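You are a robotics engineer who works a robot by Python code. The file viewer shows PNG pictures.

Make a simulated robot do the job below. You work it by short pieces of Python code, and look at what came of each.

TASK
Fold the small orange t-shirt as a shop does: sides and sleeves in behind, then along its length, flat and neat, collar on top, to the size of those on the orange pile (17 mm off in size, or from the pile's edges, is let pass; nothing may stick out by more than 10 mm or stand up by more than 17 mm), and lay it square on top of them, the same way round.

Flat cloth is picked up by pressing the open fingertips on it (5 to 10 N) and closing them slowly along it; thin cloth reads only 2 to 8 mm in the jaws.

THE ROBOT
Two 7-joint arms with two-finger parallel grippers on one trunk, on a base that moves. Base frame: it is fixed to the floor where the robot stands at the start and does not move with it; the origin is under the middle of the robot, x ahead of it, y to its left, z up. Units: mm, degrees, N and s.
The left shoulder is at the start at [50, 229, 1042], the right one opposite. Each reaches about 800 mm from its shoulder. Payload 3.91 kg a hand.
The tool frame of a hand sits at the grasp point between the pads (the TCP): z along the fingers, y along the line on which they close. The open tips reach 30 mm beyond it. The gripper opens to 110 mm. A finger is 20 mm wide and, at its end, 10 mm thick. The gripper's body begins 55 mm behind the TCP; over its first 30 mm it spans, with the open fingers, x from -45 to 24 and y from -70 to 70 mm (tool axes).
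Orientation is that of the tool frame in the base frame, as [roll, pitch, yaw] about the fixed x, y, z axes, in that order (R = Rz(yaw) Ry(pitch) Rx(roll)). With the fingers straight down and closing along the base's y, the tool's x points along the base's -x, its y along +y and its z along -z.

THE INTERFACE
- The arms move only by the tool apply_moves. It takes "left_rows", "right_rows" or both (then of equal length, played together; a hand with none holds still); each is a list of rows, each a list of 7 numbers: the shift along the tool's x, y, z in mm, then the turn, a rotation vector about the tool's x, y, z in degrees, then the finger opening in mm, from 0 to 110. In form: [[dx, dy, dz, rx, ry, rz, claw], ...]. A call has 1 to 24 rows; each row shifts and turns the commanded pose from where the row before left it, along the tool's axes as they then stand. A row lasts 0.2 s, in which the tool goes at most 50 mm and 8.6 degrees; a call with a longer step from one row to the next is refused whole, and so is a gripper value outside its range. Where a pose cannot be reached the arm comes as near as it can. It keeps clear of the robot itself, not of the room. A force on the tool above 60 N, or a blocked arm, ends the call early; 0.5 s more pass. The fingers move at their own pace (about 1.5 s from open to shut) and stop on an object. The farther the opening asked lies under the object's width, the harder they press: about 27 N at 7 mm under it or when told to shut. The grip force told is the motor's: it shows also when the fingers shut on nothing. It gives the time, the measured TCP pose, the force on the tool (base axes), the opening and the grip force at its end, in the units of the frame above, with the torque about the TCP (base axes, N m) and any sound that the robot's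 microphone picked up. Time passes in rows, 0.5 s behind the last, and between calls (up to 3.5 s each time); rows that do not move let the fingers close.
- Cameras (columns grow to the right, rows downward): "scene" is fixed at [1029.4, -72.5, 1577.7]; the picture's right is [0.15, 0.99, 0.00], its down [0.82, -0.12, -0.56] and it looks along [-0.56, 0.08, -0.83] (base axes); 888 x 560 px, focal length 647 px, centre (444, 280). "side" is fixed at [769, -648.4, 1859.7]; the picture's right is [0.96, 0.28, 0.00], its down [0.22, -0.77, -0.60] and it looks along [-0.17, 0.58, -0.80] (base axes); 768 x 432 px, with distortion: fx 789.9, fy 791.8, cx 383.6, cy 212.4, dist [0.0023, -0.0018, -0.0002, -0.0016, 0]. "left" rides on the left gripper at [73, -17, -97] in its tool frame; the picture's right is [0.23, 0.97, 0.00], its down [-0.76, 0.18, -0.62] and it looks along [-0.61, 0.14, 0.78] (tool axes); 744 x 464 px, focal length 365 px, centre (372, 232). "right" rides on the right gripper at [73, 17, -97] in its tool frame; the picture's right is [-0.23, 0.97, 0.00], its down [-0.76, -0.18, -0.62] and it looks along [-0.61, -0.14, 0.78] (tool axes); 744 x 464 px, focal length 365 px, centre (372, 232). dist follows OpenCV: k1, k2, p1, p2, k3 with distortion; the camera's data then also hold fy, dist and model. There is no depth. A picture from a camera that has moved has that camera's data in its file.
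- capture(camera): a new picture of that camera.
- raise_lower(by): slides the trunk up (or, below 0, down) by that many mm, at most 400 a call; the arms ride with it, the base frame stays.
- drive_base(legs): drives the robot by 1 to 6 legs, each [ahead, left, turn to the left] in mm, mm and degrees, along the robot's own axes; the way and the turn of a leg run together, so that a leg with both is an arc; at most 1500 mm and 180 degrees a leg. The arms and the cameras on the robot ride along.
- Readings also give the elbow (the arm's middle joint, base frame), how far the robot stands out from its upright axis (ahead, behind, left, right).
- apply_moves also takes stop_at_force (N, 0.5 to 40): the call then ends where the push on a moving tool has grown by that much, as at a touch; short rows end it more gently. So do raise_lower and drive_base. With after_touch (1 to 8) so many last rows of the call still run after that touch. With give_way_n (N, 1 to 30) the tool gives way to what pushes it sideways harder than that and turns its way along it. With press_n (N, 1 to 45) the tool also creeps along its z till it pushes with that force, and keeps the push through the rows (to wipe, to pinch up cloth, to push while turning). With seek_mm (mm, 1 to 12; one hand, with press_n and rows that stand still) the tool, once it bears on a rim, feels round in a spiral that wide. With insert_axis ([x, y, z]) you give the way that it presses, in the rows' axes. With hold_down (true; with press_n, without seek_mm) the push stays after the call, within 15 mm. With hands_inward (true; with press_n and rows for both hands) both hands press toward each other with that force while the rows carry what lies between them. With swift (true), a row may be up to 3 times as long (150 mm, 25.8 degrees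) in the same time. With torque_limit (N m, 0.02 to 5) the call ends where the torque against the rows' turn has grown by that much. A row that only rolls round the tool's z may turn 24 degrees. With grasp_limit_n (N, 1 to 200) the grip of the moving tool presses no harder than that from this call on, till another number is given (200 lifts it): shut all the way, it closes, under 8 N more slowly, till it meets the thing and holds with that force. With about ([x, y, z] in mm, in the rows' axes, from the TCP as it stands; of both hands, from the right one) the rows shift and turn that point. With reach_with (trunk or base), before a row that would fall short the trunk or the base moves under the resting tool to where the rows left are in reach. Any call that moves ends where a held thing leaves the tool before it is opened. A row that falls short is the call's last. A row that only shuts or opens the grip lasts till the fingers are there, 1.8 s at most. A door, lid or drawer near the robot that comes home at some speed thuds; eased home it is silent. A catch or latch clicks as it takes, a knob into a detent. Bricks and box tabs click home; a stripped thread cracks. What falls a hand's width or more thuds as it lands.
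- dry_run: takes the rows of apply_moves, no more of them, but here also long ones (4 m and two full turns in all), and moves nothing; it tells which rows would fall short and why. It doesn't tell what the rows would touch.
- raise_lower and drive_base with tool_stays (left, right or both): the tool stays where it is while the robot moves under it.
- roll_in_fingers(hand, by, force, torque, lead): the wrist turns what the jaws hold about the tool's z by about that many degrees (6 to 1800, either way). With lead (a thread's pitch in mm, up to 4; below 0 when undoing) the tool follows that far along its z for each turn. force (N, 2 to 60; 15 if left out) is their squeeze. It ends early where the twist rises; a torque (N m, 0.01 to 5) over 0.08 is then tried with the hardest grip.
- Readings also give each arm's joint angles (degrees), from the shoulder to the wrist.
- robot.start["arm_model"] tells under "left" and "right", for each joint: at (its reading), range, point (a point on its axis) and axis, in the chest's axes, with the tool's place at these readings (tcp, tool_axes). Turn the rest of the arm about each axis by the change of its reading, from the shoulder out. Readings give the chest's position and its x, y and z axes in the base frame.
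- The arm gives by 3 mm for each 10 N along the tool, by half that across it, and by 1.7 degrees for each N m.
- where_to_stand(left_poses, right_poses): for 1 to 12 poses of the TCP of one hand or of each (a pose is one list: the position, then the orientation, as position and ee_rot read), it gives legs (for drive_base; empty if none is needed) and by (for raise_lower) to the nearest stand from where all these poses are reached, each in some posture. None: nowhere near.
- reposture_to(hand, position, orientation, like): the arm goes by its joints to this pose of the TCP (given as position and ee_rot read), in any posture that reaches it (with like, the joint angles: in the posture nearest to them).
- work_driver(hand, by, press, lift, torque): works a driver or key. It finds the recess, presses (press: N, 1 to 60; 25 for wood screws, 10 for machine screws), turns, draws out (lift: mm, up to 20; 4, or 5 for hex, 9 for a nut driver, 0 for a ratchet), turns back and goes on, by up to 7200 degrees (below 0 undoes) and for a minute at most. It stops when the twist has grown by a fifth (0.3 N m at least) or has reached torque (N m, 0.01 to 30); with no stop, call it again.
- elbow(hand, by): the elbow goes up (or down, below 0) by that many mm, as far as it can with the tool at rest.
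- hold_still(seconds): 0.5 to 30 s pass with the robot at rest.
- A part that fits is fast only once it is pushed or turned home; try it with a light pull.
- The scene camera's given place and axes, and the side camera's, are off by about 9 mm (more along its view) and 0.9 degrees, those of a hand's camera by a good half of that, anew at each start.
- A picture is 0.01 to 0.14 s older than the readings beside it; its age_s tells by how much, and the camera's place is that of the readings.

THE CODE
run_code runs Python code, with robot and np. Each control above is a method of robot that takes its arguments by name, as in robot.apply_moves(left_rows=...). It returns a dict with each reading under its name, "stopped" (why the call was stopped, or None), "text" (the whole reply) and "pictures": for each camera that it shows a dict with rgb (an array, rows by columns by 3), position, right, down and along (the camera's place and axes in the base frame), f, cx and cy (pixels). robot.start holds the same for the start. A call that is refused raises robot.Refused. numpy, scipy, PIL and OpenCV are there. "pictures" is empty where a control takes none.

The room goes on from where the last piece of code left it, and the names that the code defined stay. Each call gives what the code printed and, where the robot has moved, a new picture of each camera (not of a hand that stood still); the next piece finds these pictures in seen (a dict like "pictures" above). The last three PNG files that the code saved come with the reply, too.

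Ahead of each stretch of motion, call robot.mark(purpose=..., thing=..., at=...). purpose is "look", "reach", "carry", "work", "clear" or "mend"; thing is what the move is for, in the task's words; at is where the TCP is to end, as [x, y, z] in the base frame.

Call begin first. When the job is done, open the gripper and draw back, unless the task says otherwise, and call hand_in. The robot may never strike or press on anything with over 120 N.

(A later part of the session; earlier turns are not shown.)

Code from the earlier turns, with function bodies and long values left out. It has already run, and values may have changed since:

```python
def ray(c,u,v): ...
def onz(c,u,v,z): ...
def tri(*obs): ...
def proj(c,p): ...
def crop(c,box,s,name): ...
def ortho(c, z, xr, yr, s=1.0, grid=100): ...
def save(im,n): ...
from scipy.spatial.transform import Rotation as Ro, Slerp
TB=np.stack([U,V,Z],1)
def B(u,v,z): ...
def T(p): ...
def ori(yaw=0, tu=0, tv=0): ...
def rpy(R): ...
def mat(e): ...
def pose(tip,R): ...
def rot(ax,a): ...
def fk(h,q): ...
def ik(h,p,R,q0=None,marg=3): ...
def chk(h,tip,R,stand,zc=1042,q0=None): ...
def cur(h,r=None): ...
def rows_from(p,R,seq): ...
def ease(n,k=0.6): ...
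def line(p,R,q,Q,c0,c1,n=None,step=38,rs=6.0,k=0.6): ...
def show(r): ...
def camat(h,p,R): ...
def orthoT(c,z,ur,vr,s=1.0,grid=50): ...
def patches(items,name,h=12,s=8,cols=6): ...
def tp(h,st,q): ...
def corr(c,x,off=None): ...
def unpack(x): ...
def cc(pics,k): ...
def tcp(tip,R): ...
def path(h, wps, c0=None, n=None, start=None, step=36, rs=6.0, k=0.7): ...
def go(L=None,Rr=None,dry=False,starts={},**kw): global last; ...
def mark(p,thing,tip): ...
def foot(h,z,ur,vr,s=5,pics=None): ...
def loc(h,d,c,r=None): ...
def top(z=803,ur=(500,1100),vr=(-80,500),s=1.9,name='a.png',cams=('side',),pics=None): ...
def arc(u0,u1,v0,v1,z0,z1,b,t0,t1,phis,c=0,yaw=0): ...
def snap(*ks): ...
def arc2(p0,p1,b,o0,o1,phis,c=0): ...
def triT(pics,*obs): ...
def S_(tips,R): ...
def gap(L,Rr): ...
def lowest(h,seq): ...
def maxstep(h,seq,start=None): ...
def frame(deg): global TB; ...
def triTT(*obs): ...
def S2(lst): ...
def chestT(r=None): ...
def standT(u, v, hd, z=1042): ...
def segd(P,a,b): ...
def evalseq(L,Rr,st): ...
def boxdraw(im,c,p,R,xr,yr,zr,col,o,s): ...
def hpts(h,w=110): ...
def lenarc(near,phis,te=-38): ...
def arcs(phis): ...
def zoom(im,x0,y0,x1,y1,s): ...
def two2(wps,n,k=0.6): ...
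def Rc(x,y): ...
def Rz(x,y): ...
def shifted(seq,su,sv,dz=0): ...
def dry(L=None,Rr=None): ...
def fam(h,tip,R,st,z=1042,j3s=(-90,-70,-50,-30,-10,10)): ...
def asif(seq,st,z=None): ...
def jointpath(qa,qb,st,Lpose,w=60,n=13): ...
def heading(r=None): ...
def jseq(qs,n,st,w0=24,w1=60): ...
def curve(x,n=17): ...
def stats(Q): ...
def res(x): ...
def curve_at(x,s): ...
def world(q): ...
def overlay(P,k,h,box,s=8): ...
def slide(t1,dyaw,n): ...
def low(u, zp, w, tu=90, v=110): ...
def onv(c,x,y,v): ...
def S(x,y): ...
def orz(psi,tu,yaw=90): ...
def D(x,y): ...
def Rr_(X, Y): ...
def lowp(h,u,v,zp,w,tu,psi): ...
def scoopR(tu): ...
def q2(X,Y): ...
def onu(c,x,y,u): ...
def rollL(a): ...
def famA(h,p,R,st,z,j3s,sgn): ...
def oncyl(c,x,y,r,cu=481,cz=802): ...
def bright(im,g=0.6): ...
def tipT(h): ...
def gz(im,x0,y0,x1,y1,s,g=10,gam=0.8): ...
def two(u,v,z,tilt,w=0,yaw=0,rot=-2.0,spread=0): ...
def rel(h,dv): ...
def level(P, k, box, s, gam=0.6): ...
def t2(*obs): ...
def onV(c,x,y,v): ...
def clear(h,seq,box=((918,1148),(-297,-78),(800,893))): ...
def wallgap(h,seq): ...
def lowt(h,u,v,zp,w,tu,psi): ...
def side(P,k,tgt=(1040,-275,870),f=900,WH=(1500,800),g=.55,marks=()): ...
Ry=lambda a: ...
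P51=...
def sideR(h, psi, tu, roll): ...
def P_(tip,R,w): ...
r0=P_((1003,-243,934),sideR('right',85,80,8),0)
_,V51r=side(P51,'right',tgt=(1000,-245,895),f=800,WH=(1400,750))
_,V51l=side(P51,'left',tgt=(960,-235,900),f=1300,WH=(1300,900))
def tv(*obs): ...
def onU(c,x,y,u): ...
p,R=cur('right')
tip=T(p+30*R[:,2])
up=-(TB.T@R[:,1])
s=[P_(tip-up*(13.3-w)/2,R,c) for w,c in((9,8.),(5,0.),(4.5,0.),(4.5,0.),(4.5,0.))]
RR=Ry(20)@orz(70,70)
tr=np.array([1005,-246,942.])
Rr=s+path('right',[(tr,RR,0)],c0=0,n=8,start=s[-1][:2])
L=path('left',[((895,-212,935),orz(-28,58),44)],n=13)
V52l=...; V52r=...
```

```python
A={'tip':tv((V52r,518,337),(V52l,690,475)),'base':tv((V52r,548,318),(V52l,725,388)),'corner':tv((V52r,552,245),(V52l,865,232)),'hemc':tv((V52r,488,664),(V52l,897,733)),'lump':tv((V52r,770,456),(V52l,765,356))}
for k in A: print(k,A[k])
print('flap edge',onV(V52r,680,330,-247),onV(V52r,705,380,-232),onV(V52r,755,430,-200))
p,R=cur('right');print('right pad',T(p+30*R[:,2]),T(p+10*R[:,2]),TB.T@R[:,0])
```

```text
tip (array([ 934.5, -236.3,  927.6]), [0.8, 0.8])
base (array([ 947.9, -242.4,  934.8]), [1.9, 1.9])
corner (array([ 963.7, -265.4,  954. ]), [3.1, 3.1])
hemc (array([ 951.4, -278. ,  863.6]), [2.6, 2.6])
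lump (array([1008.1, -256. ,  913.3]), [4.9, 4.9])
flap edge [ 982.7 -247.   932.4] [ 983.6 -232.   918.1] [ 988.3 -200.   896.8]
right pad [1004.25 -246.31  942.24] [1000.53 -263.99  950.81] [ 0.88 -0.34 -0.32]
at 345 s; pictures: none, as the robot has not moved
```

```python
wp=[lowt('left',925,-219,902,56,62,-28),lowt('left',962,-239,902,56,62,-28),lowt('left',966,-241,930,52,62,-28)]
L=path('left',wp,n=14,k=0.4)
L+=[lowp('left',966,-241,z,w,62,-28) for z,w in((932,43),(933,34),(934,25),(934,16),(934,9),(934,5))]
L+=[(L[-1][0],L[-1][1],0.)]
print(gap(L,[cur('right')+(4,)]*len(L)),lowest('left',L))
mark('mend','top layer of the small orange t-shirt',(967,-241,936))
if go(L,None,grasp_limit_n=14):
    P53=snap('left','right')
    o,_=side(P53,'right',tgt=(985,-240,915),f=700,WH=(1400,800),g=.45)
    o2,_=side(P53,'left',tgt=(975,-240,920),f=900,WH=(1300,900),g=.55)
    save(o,'a.png');save(o2,'b.png')
```

```text
[82. 76. 68. 60. 51. 42. 32. 21. 11.  6.  5.  8. 11. 14. 15. 16. 16. 18. 19. 20. 21.] [904.5 902.1 899.4 896.8 894.5 893.2 893.2 893.2 893.2 893.2 896.4 904.3 913.3 921.2 923.2 924.2 924.9 920.9 917.8 916.1 916.1]
t 350.1 stopped None
left tip [ 967.3 -241.4  936.9] z [ 0.78 -0.41 -0.47] y [-0.41  0.23 -0.88] F [-0.2 -0.   0.5] w 2.8 g 13.7 q [101.3, 18.7, -103.8, 97.9, -142.8, 48.7, -10.3]
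right tip [1004.3 -246.2  941.8] z [ 0.19  0.88 -0.43] y [-0.43 -0.32 -0.84] F [ 0.1 -0.2  0. ] w 4.1 g 12.1 q [77.8, 30.7, -65.9, 59.7, 126.3, -62.3, -132.0]
chest [ 365.6 -176.8 1042.5]
  > left joints allow a turn about the tool's z of: [220.0, -230.0]
at 350 s; pictures: scene, left, side, a.png, b.png
```

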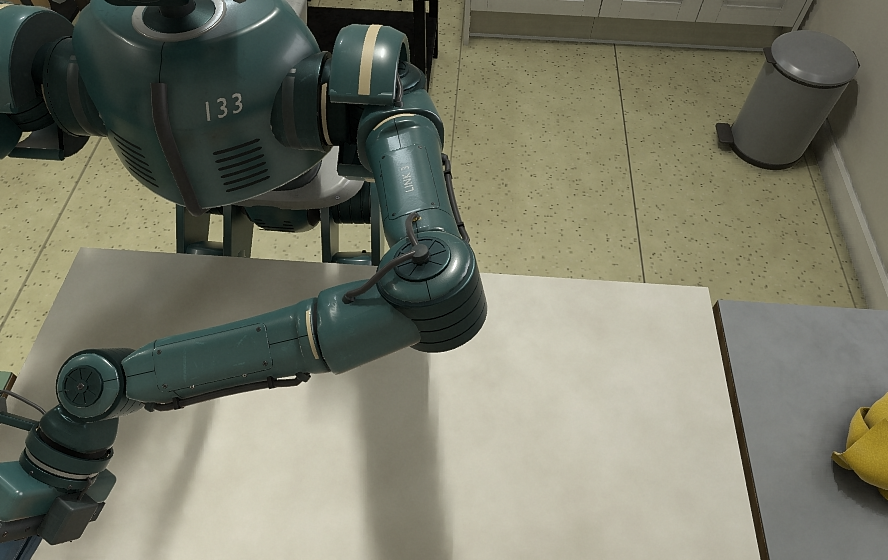

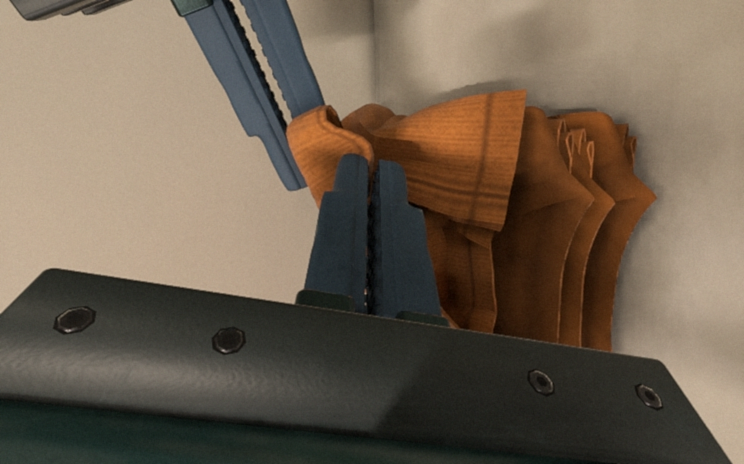

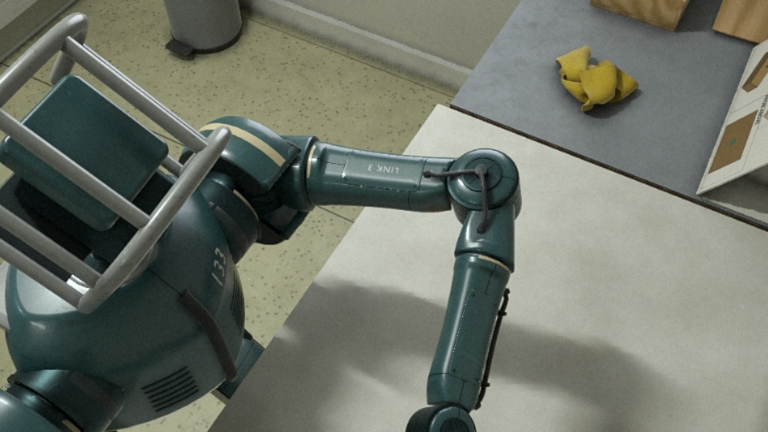

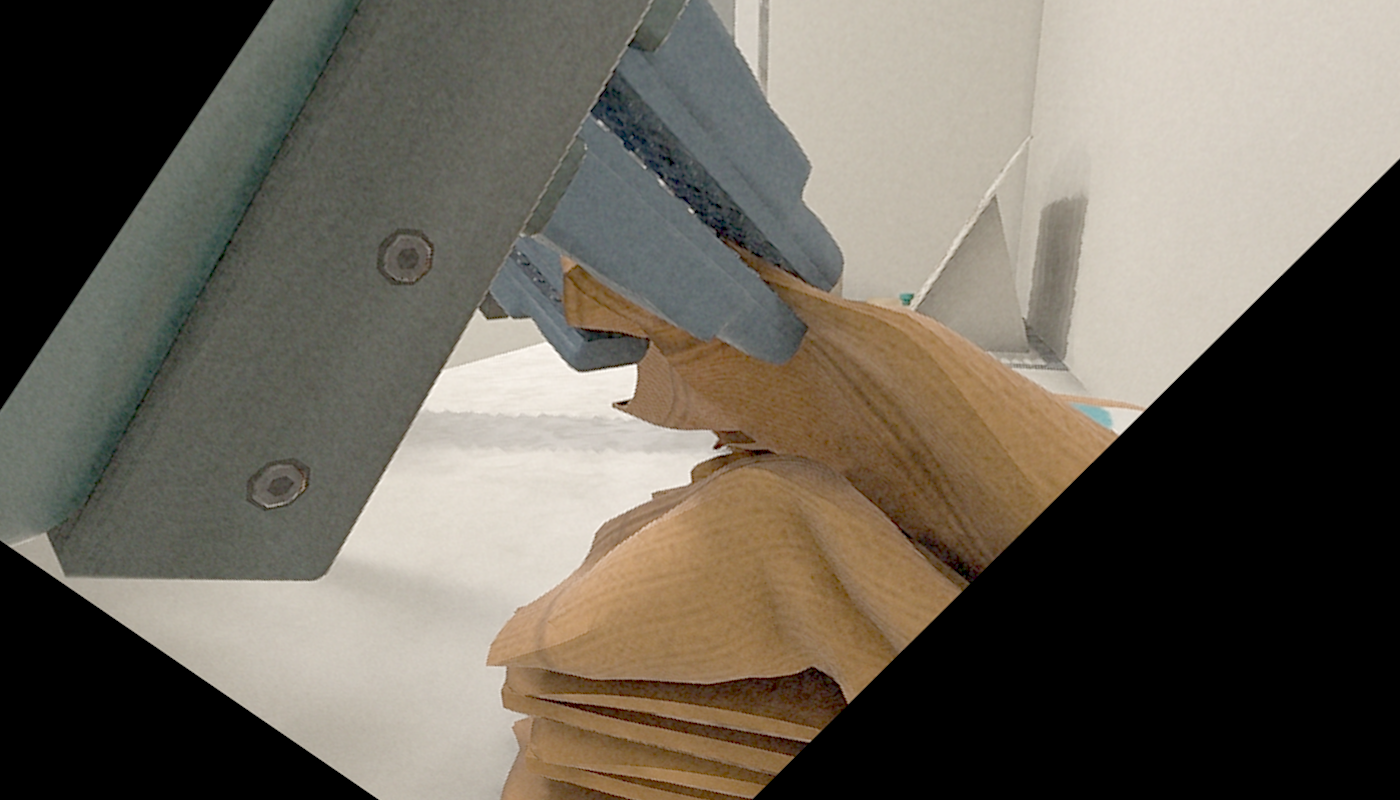

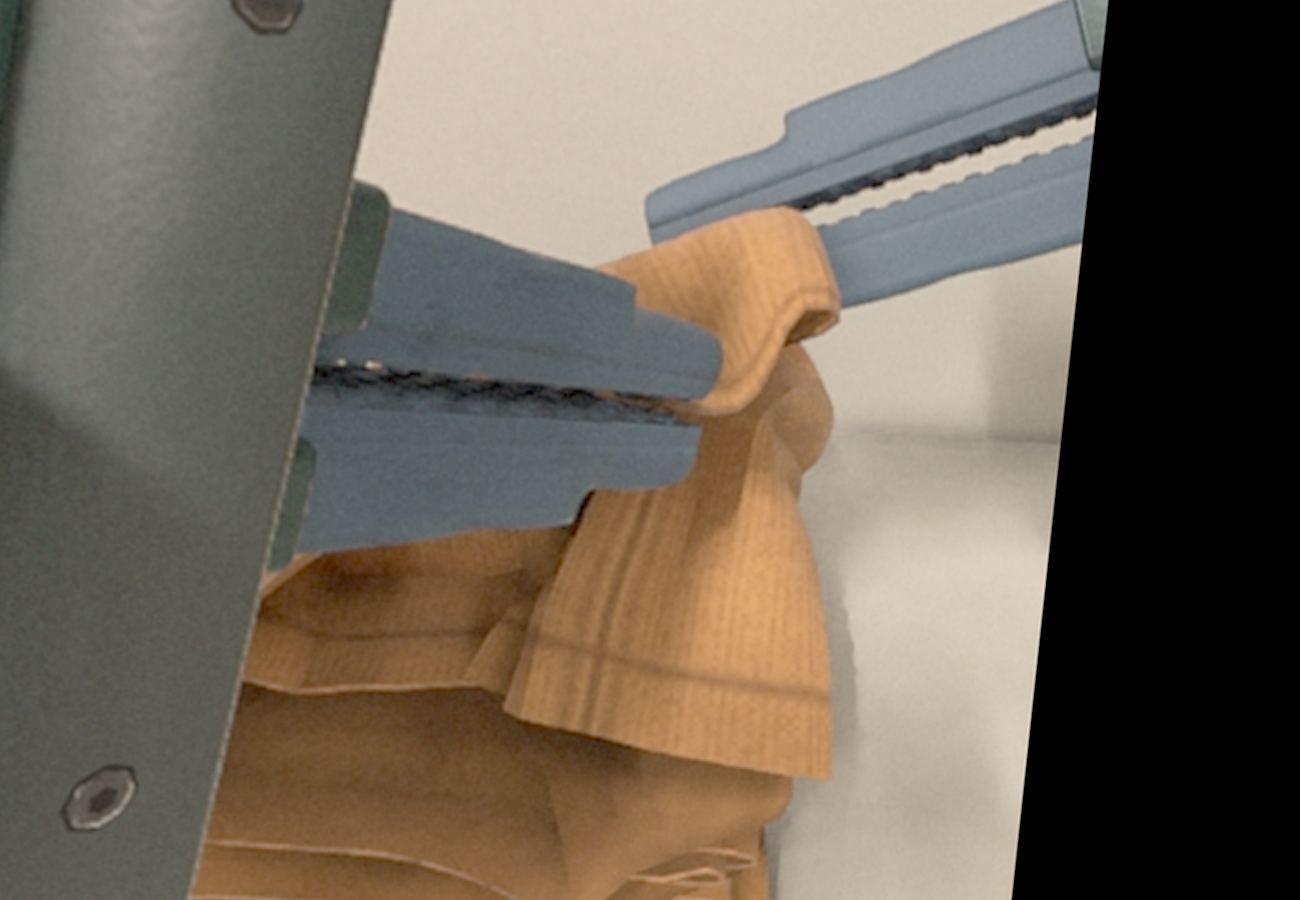

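```python
Rx=lambda a:TB@Ro.from_euler('x',a,degrees=True).as_matrix()@TB.T
p,R=cur('right');tip=T(p+30*R[:,2])
s=[P_(tip,R,w) for w in(10.,16.,16.)]
er=((1004,-292,893),orz(70,75),4.)
Rr=s+path('right',[((1000,-283,935),Ry(10)@orz(70,72),16),er],c0=16,n=13,start=s[-1][:2])
pl,Rl=cur('left');RL=Rx(-18)@orz(-28,56)
L=[(pl,Rl,0.)]*6;L+=path('left',[((975,-233,960),RL,0)],c0=0,n=10)
print(gap(L,Rr),lowest('right',Rr))
mark('mend','hem flap of the small orange t-shirt',er[0])
if go(L,Rr):
    P54=snap('left','right')
    o,V54r=side(P54,'right',tgt=(1005,-250,890),f=800,WH=(1400,800),g=.45)
    o2,V54l=side(P54,'left',tgt=(975,-240,900),f=1000,WH=(1300,900),g=.55)
    save(o,'a.png');save(o2,'b.png')
```

```text
[20. 20. 20. 22. 23. 26. 30. 33. 36. 38. 43. 50. 56. 63. 69. 73.] [913.2 913.2 913.2 912.6 911.6 909.9 907.5 904.4 900.7 895.7 887.9 878.5 868.9 860.3 853.6 849.3]
t 359.0 stopped None
left tip [ 974.9 -232.7  960. ] z [ 0.74 -0.54 -0.41] y [-0.49 -0.01 -0.87] F [-0.6 -0.   0.1] w 2.8 g 13.7 q [97.0, 25.0, -97.5, 98.0, -142.3, 39.4, -5.3]
right tip [1004.1 -292.   893.5] z [ 0.33  0.91 -0.25] y [-0.09 -0.24 -0.97] F [ 0.1 -0.5  0. ] w 5.1 g 0.1 q [61.6, 37.7, -55.4, 66.8, 130.2, -52.5, -161.4]
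chest [ 365.6 -176.8 1042.7]
  > left joints allow a turn about the tool's z of: [220.0, -250.0]
  > right joints allow a turn about the tool's z of: [350.0, -10.0]
at 359 s; pictures: scene, right, left, side, a.png, b.png
```

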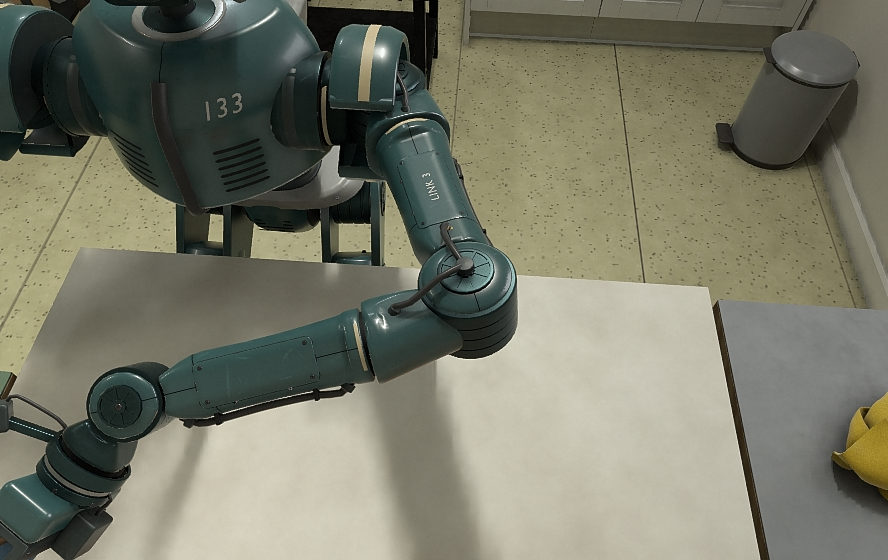

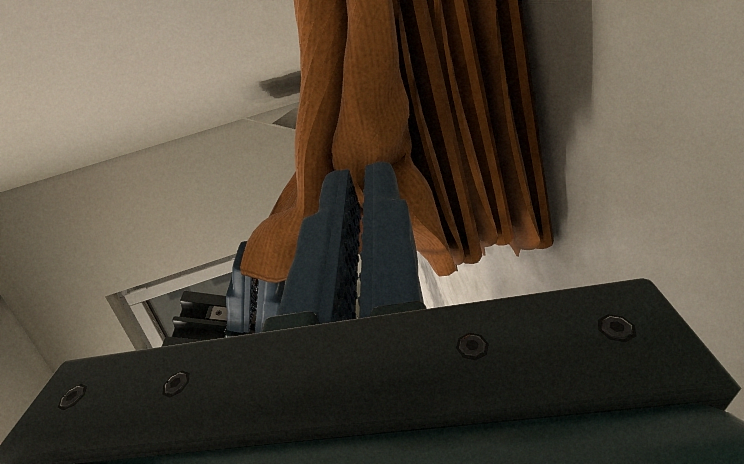

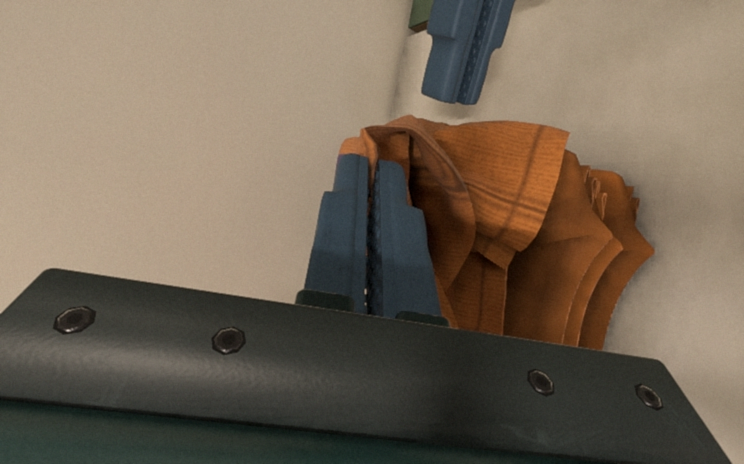

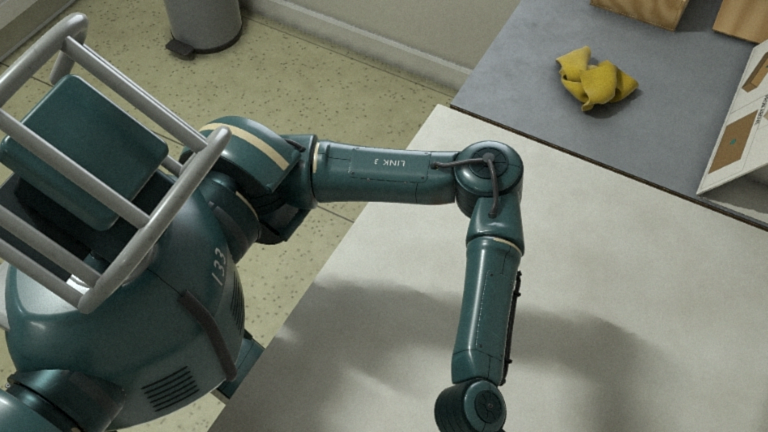

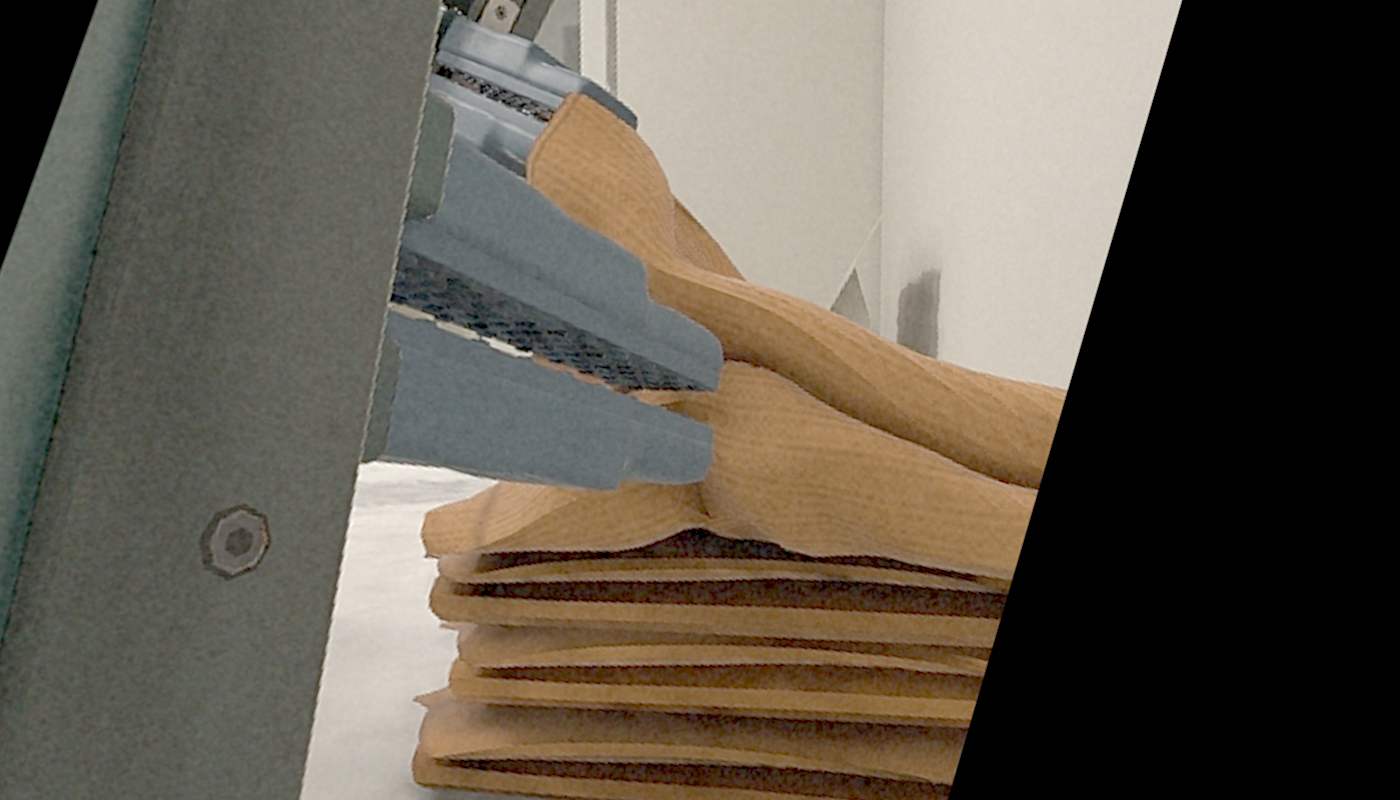

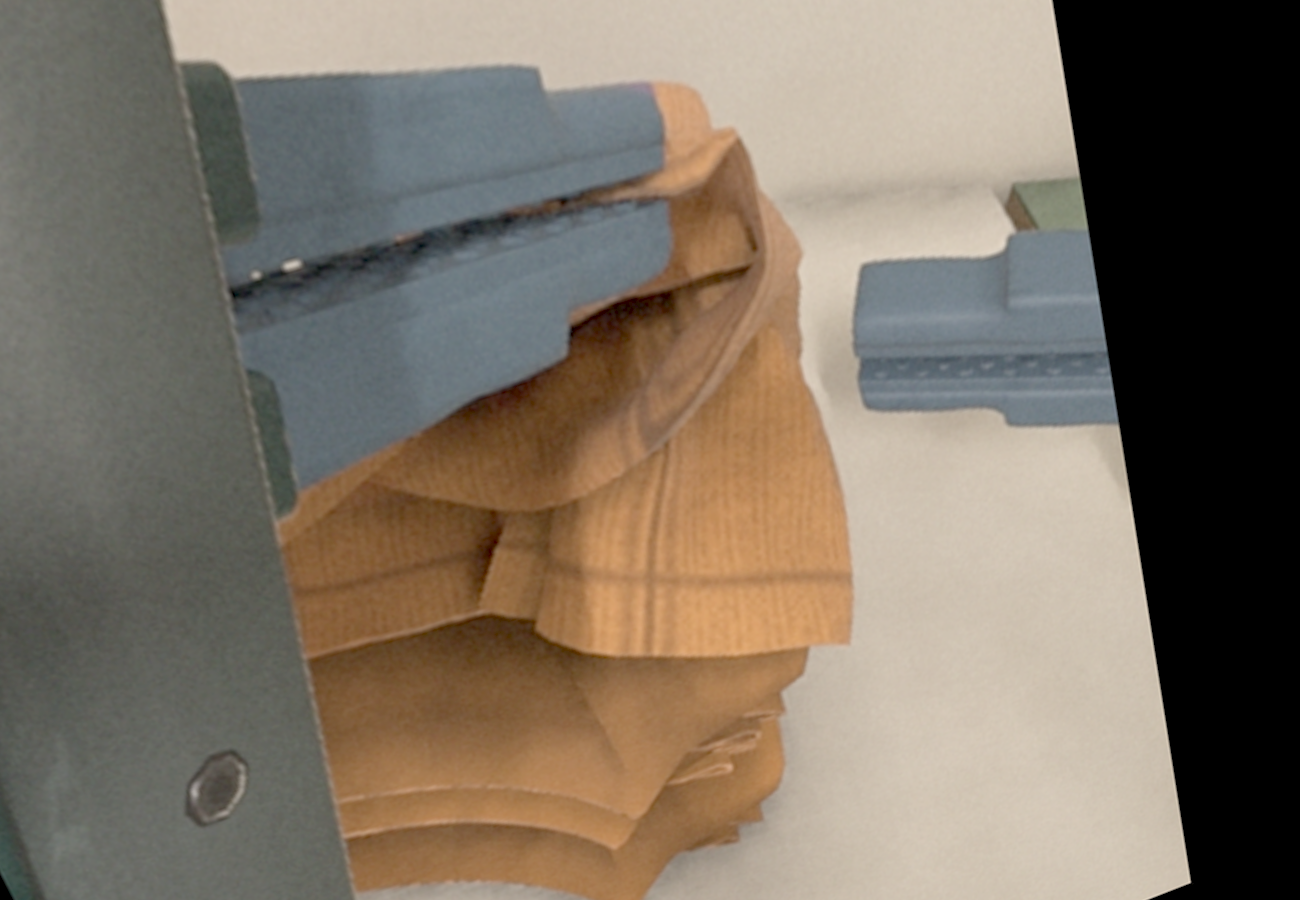

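```python
wp=[lowt('right',1014,-287,902,44,75,70),lowt('right',1014,-268,902,44,75,70),lowt('right',1014,-247,896,44,75,70),lowt('right',1014,-228,882,44,75,70)]
Rr=path('right',wp,n=18,k=0.4)
print(gap([cur('left')+(3,)]*len(Rr),Rr),lowest('right',Rr))
mark('mend','hem flap of the small orange t-shirt',wp[-1][0])
if go(None,Rr,stop_at_force=8):
    P55=snap('left','right')
    o,V55r=side(P55,'right',tgt=(1005,-250,890),f=700,WH=(1400,800),g=.45)
    o2,V55l=side(P55,'left',tgt=(975,-240,900),f=1000,WH=(1300,900),g=.55)
    save(o,'a.png');save(o2,'b.png')
```

```text
[68. 64. 61. 58. 54. 51. 48. 44. 40. 37. 33. 31. 29. 27. 26. 26. 26. 26.] [854.4 860.  865.8 871.3 875.9 878.9 879.6 879.6 879.6 879.4 878.  875.8 873.5 871.  868.1 865.1 862.2 859.6]
t 363.6 stopped None
left tip [ 974.9 -232.9  960. ] z [ 0.74 -0.54 -0.41] y [-0.49 -0.01 -0.87] F [-0.6 -0.2 -0.1] w 2.8 g 13.7 q [97.6, 24.9, -98.3, 98.0, -142.5, 39.0, -4.5]
right tip [1015.6 -222.2  903.1] z [ 0.33  0.91 -0.26] y [-0.09 -0.25 -0.96] F [-0.1 -0.7  0.8] w 44.4 g 0.1 q [65.4, 30.1, -59.4, 65.5, 125.6, -46.8, -155.6]
chest [ 365.6 -176.8 1043.3]
  > right joints allow a turn about the tool's z of: [340.0, -20.0]
at 364 s; pictures: scene, right, side, a.png, b.png
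```

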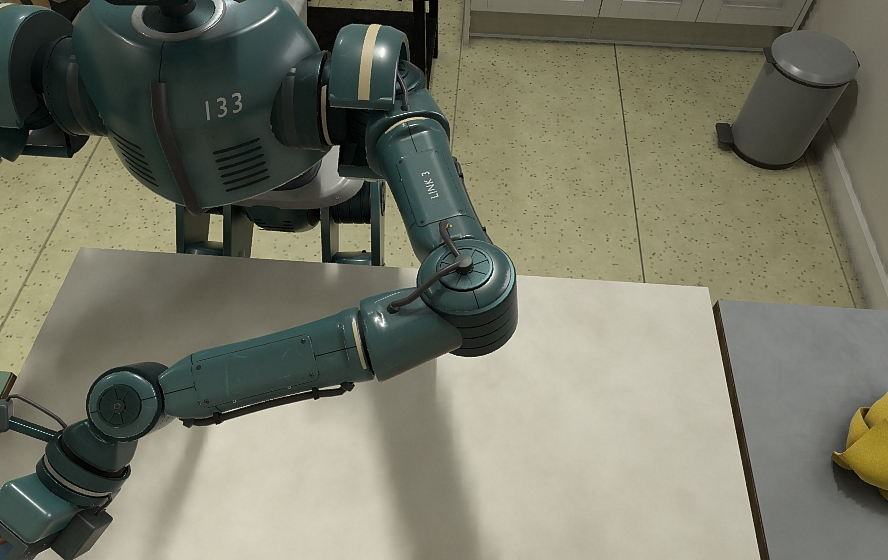

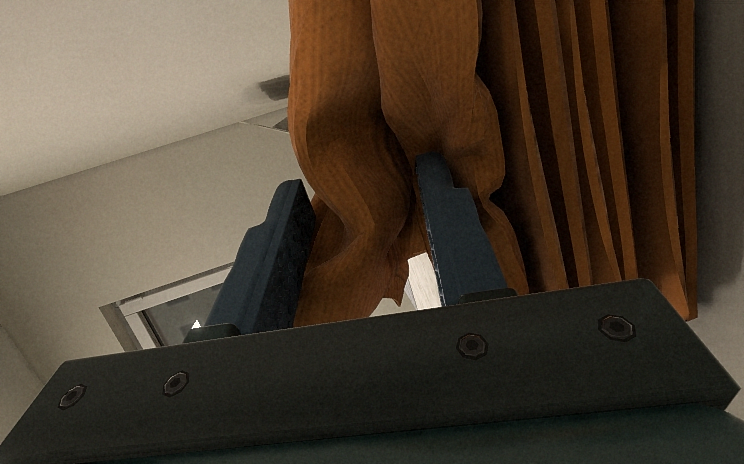

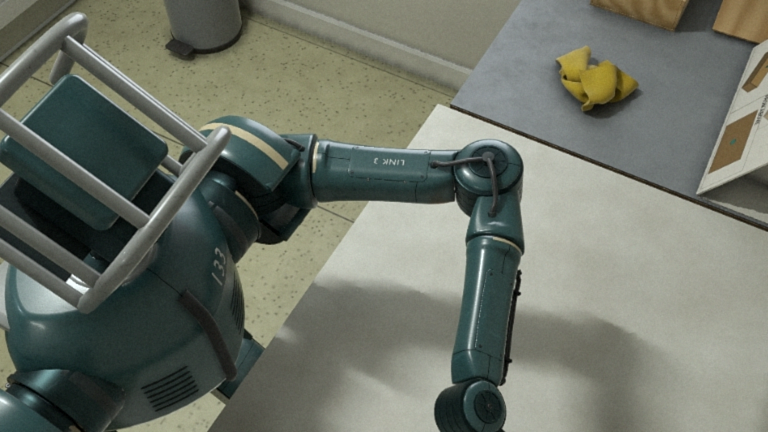

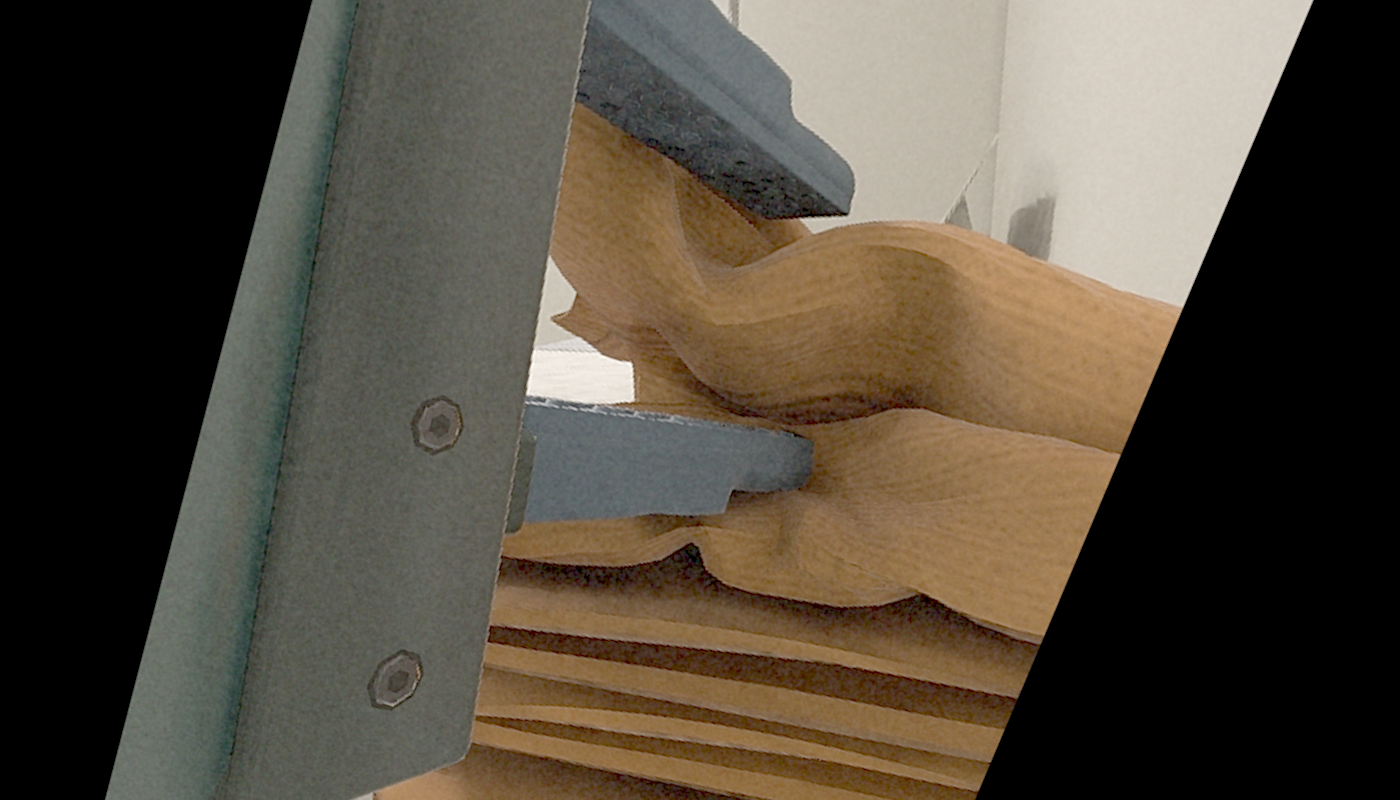

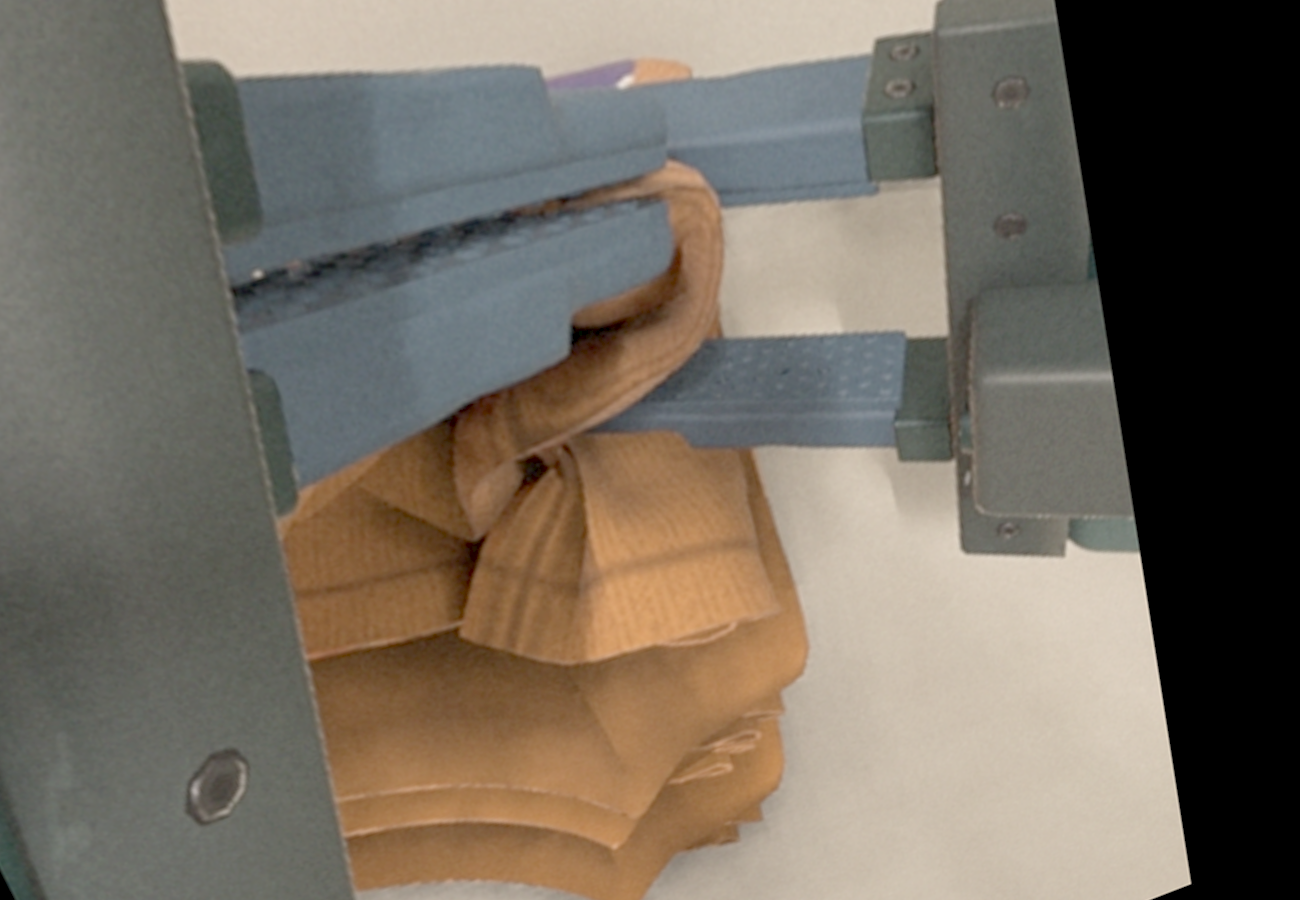

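```python
wp=[lowt('right',1013,-232,900,44,75,70),lowt('right',1010,-258,914,44,75,70),lowt('right',1005,-296,912,44,75,70)]
Rr=path('right',wp,n=14,k=0.5)
print(gap([cur('left')+(3,)]*len(Rr),Rr))
mark('mend','hem flap of the small orange t-shirt',wp[-1][0])
if go(None,Rr):
    P56=snap('left','right')
    o,V56r=side(P56,'right',tgt=(1005,-250,890),f=800,WH=(1400,800),g=.45)
    o2,V56l=side(P56,'left',tgt=(975,-240,900),f=1000,WH=(1300,900),g=.55)
    save(o,'a.png');save(o2,'b.png')
```

```text
[24. 22. 20. 19. 21. 23. 24. 27. 30. 33. 36. 40. 43. 46.]
t 366.8 stopped None
left tip [ 974.9 -232.9  960.1] z [ 0.74 -0.54 -0.41] y [-0.49 -0.01 -0.87] F [-0.6 -0.1 -0.1] w 2.8 g 13.7 q [97.8, 24.9, -98.3, 98.0, -142.2, 39.0, -4.6]
right tip [1007.1 -290.7  933.3] z [ 0.33  0.91 -0.26] y [-0.09 -0.24 -0.96] F [ 0.1 -0.1  0.2] w 44.4 g 0.2 q [66.4, 38.2, -56.3, 67.8, 128.9, -53.5, -155.6]
chest [ 365.6 -176.8 1041.8]
  > right joints allow a turn about the tool's z of: [340.0, -20.0]
at 367 s; pictures: scene, right, side, a.png, b.png
```

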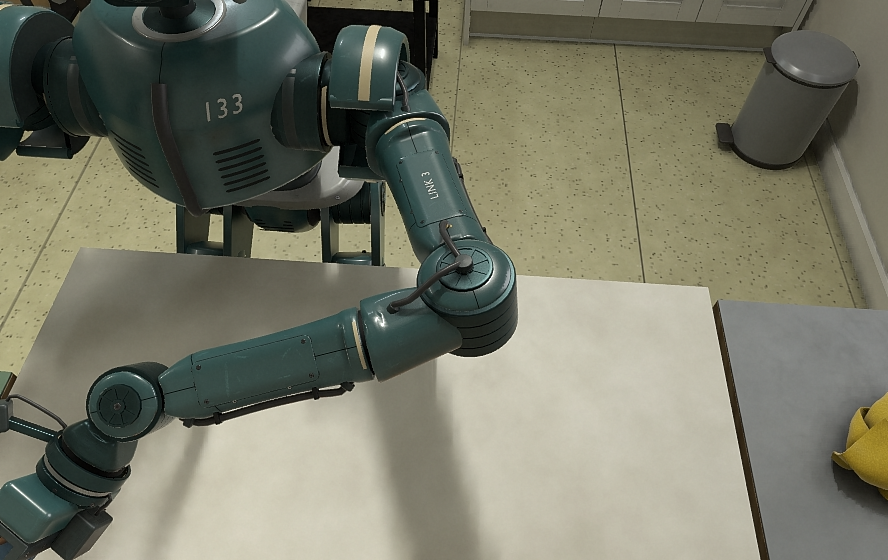

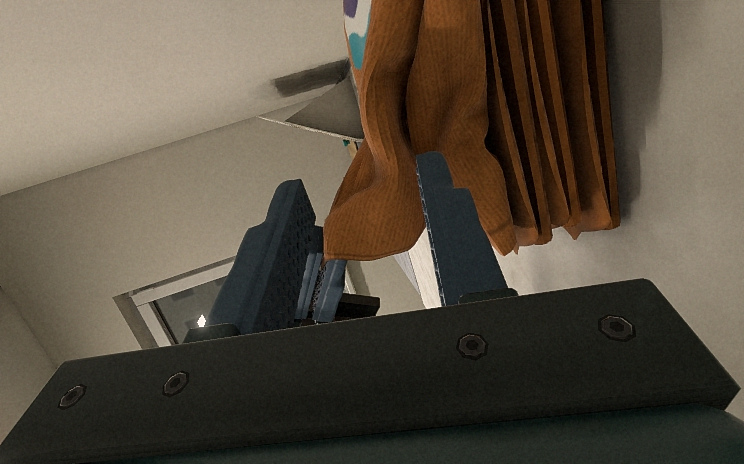

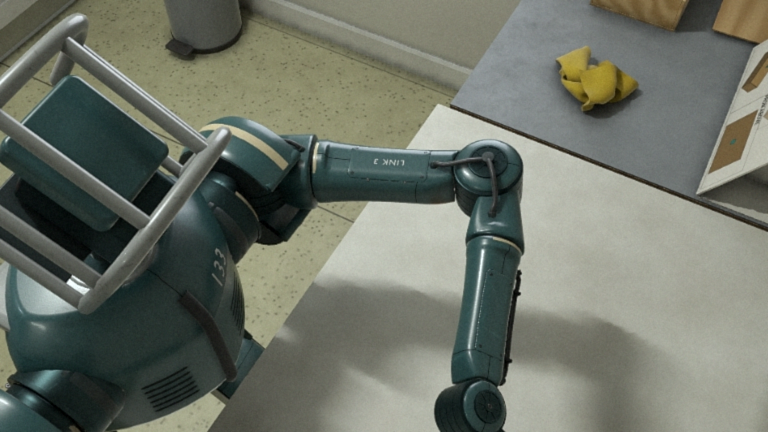

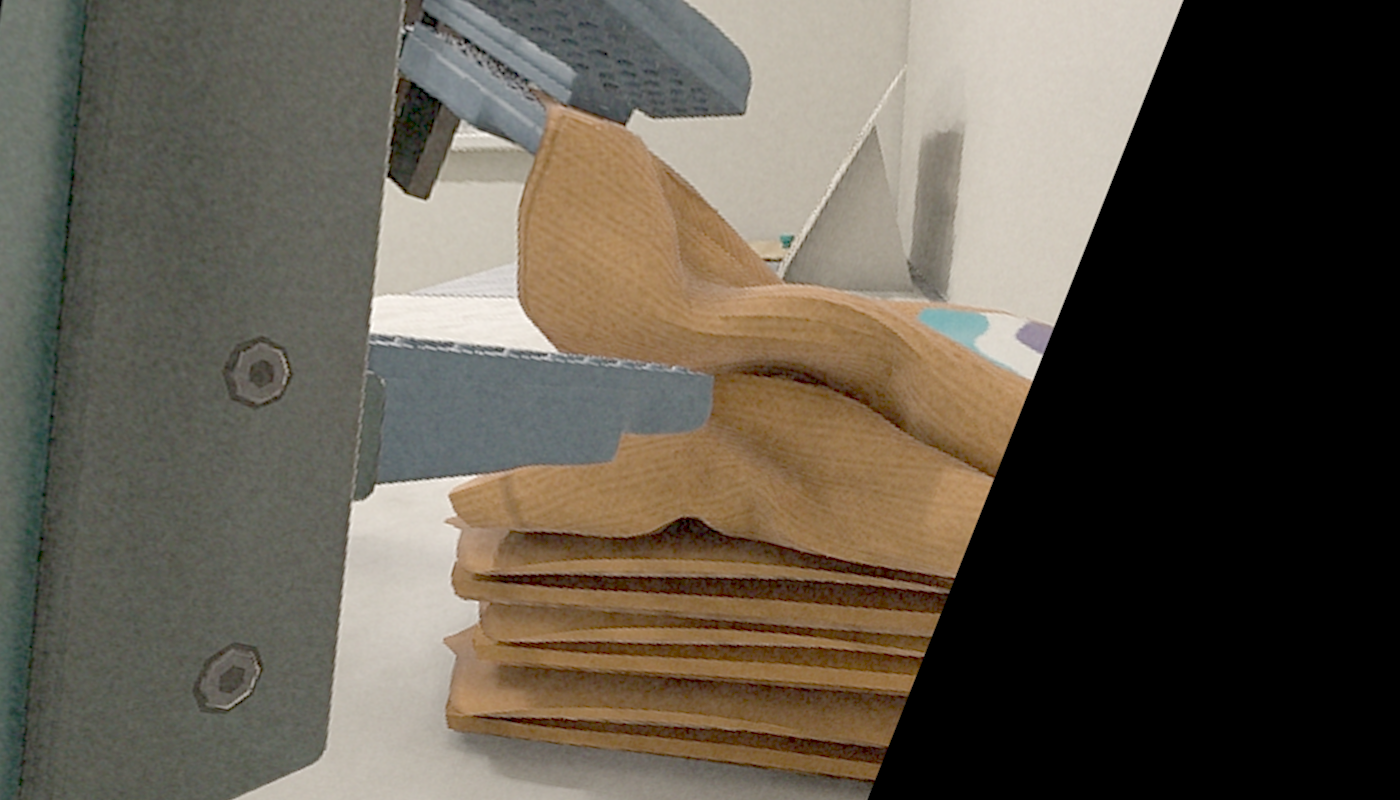

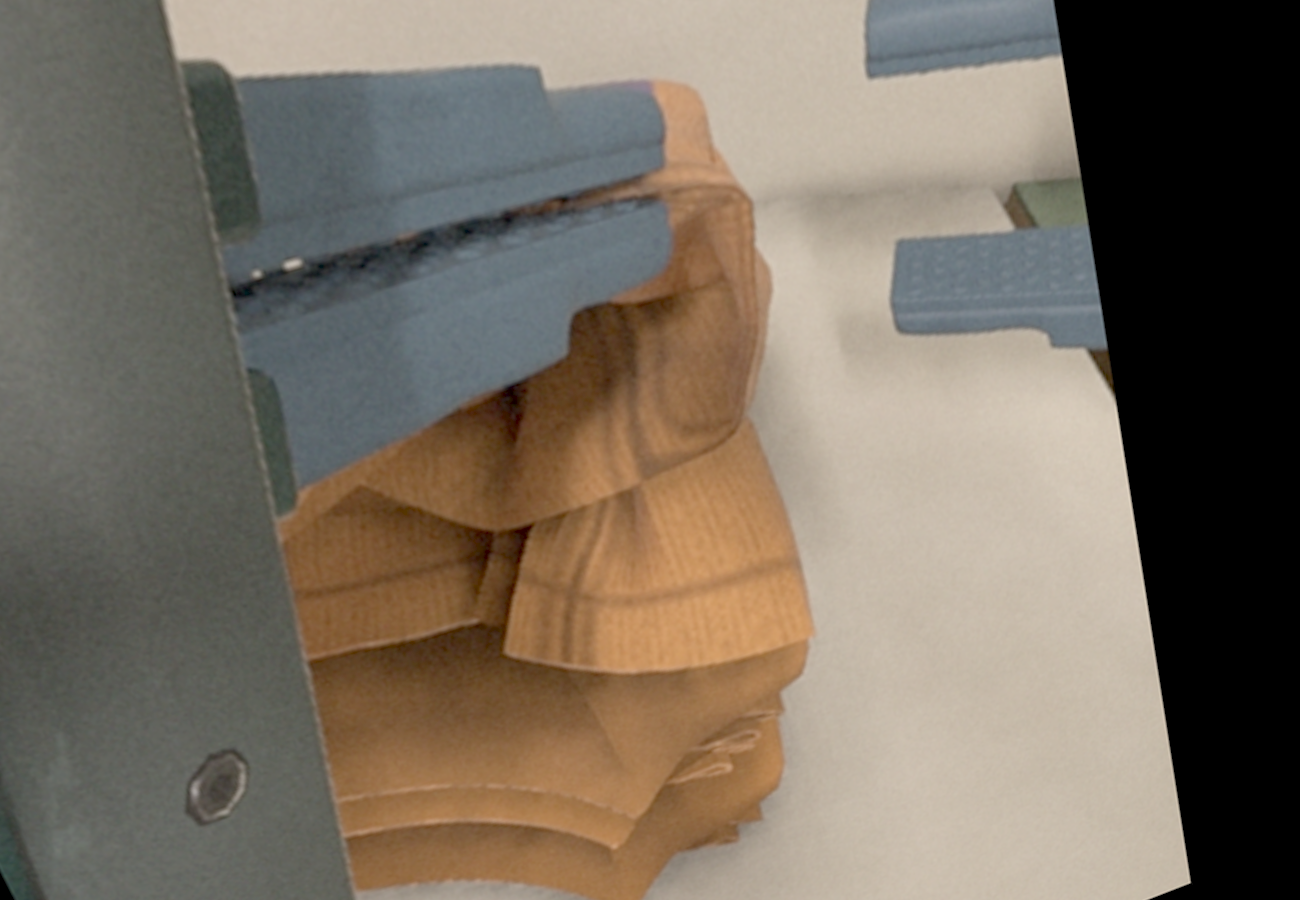

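```python
def lowR(u,v,zp,w,R):
    up=-(TB.T@R[:,1]);return (np.array([u,v,zp])+up*w/2,R,w)
R1=Ry(15)@orz(76,78);R2=Ry(28)@orz(78,76)
wp=[lowR(990,-275,920,40,R1),lowR(990,-254,922,40,R2),lowR(993,-241,932,36,R2)]
Rr=path('right',wp,n=14,k=0.4)
Rr+=[P_(*lowR(994,-240,z,w,R2)) for z,w in((933,28),(934,20),(934,12),(934,6))]
Rr+=[(Rr[-1][0],Rr[-1][1],0.)]
print(gap([cur('left')+(3,)]*len(Rr),Rr),lowest('right',Rr))
mark('mend','shoulder of the small orange t-shirt',(995,-240,937))
if go(None,Rr,grasp_limit_n=20):
    P57=snap('left','right')
    o,V57r=side(P57,'right',tgt=(990,-245,915),f=800,WH=(1400,800),g=.45)
    o2,V57l=side(P57,'left',tgt=(975,-240,920),f=1000,WH=(1300,900),g=.55)
    save(o,'a.png');save(o2,'b.png')
```

```text
[44. 42. 39. 37. 34. 31. 29. 28. 28. 28. 27. 26. 23. 18. 17. 17. 17. 18. 18.] [890.3 890.8 891.3 891.7 891.9 891.9 891.7 892.7 893.8 894.8 895.9 896.8 899.2 905.5 903.2 900.9 897.5 895.  895. ]
t 371.1 stopped None
left tip [ 973.3 -233.9  957.8] z [ 0.73 -0.55 -0.41] y [-0.5  -0.01 -0.87] F [-2.9 -0.2 -3.6] w 2.8 g 13.5 q [97.7, 24.9, -98.4, 98.0, -141.5, 38.7, -4.7]
right tip [ 996.8 -239.4  938.3] z [ 0.07  0.95 -0.3 ] y [-0.49 -0.23 -0.84] F [ 2.8 -0.1  3.9] w 4.4 g 19.3 q [75.3, 27.0, -63.5, 51.0, 135.8, -69.4, -137.4]
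chest [ 365.6 -176.7 1042. ]
  > right joints allow a turn about the tool's z of: [320.0, -40.0]
at 371 s; pictures: scene, right, side, a.png, b.png
```

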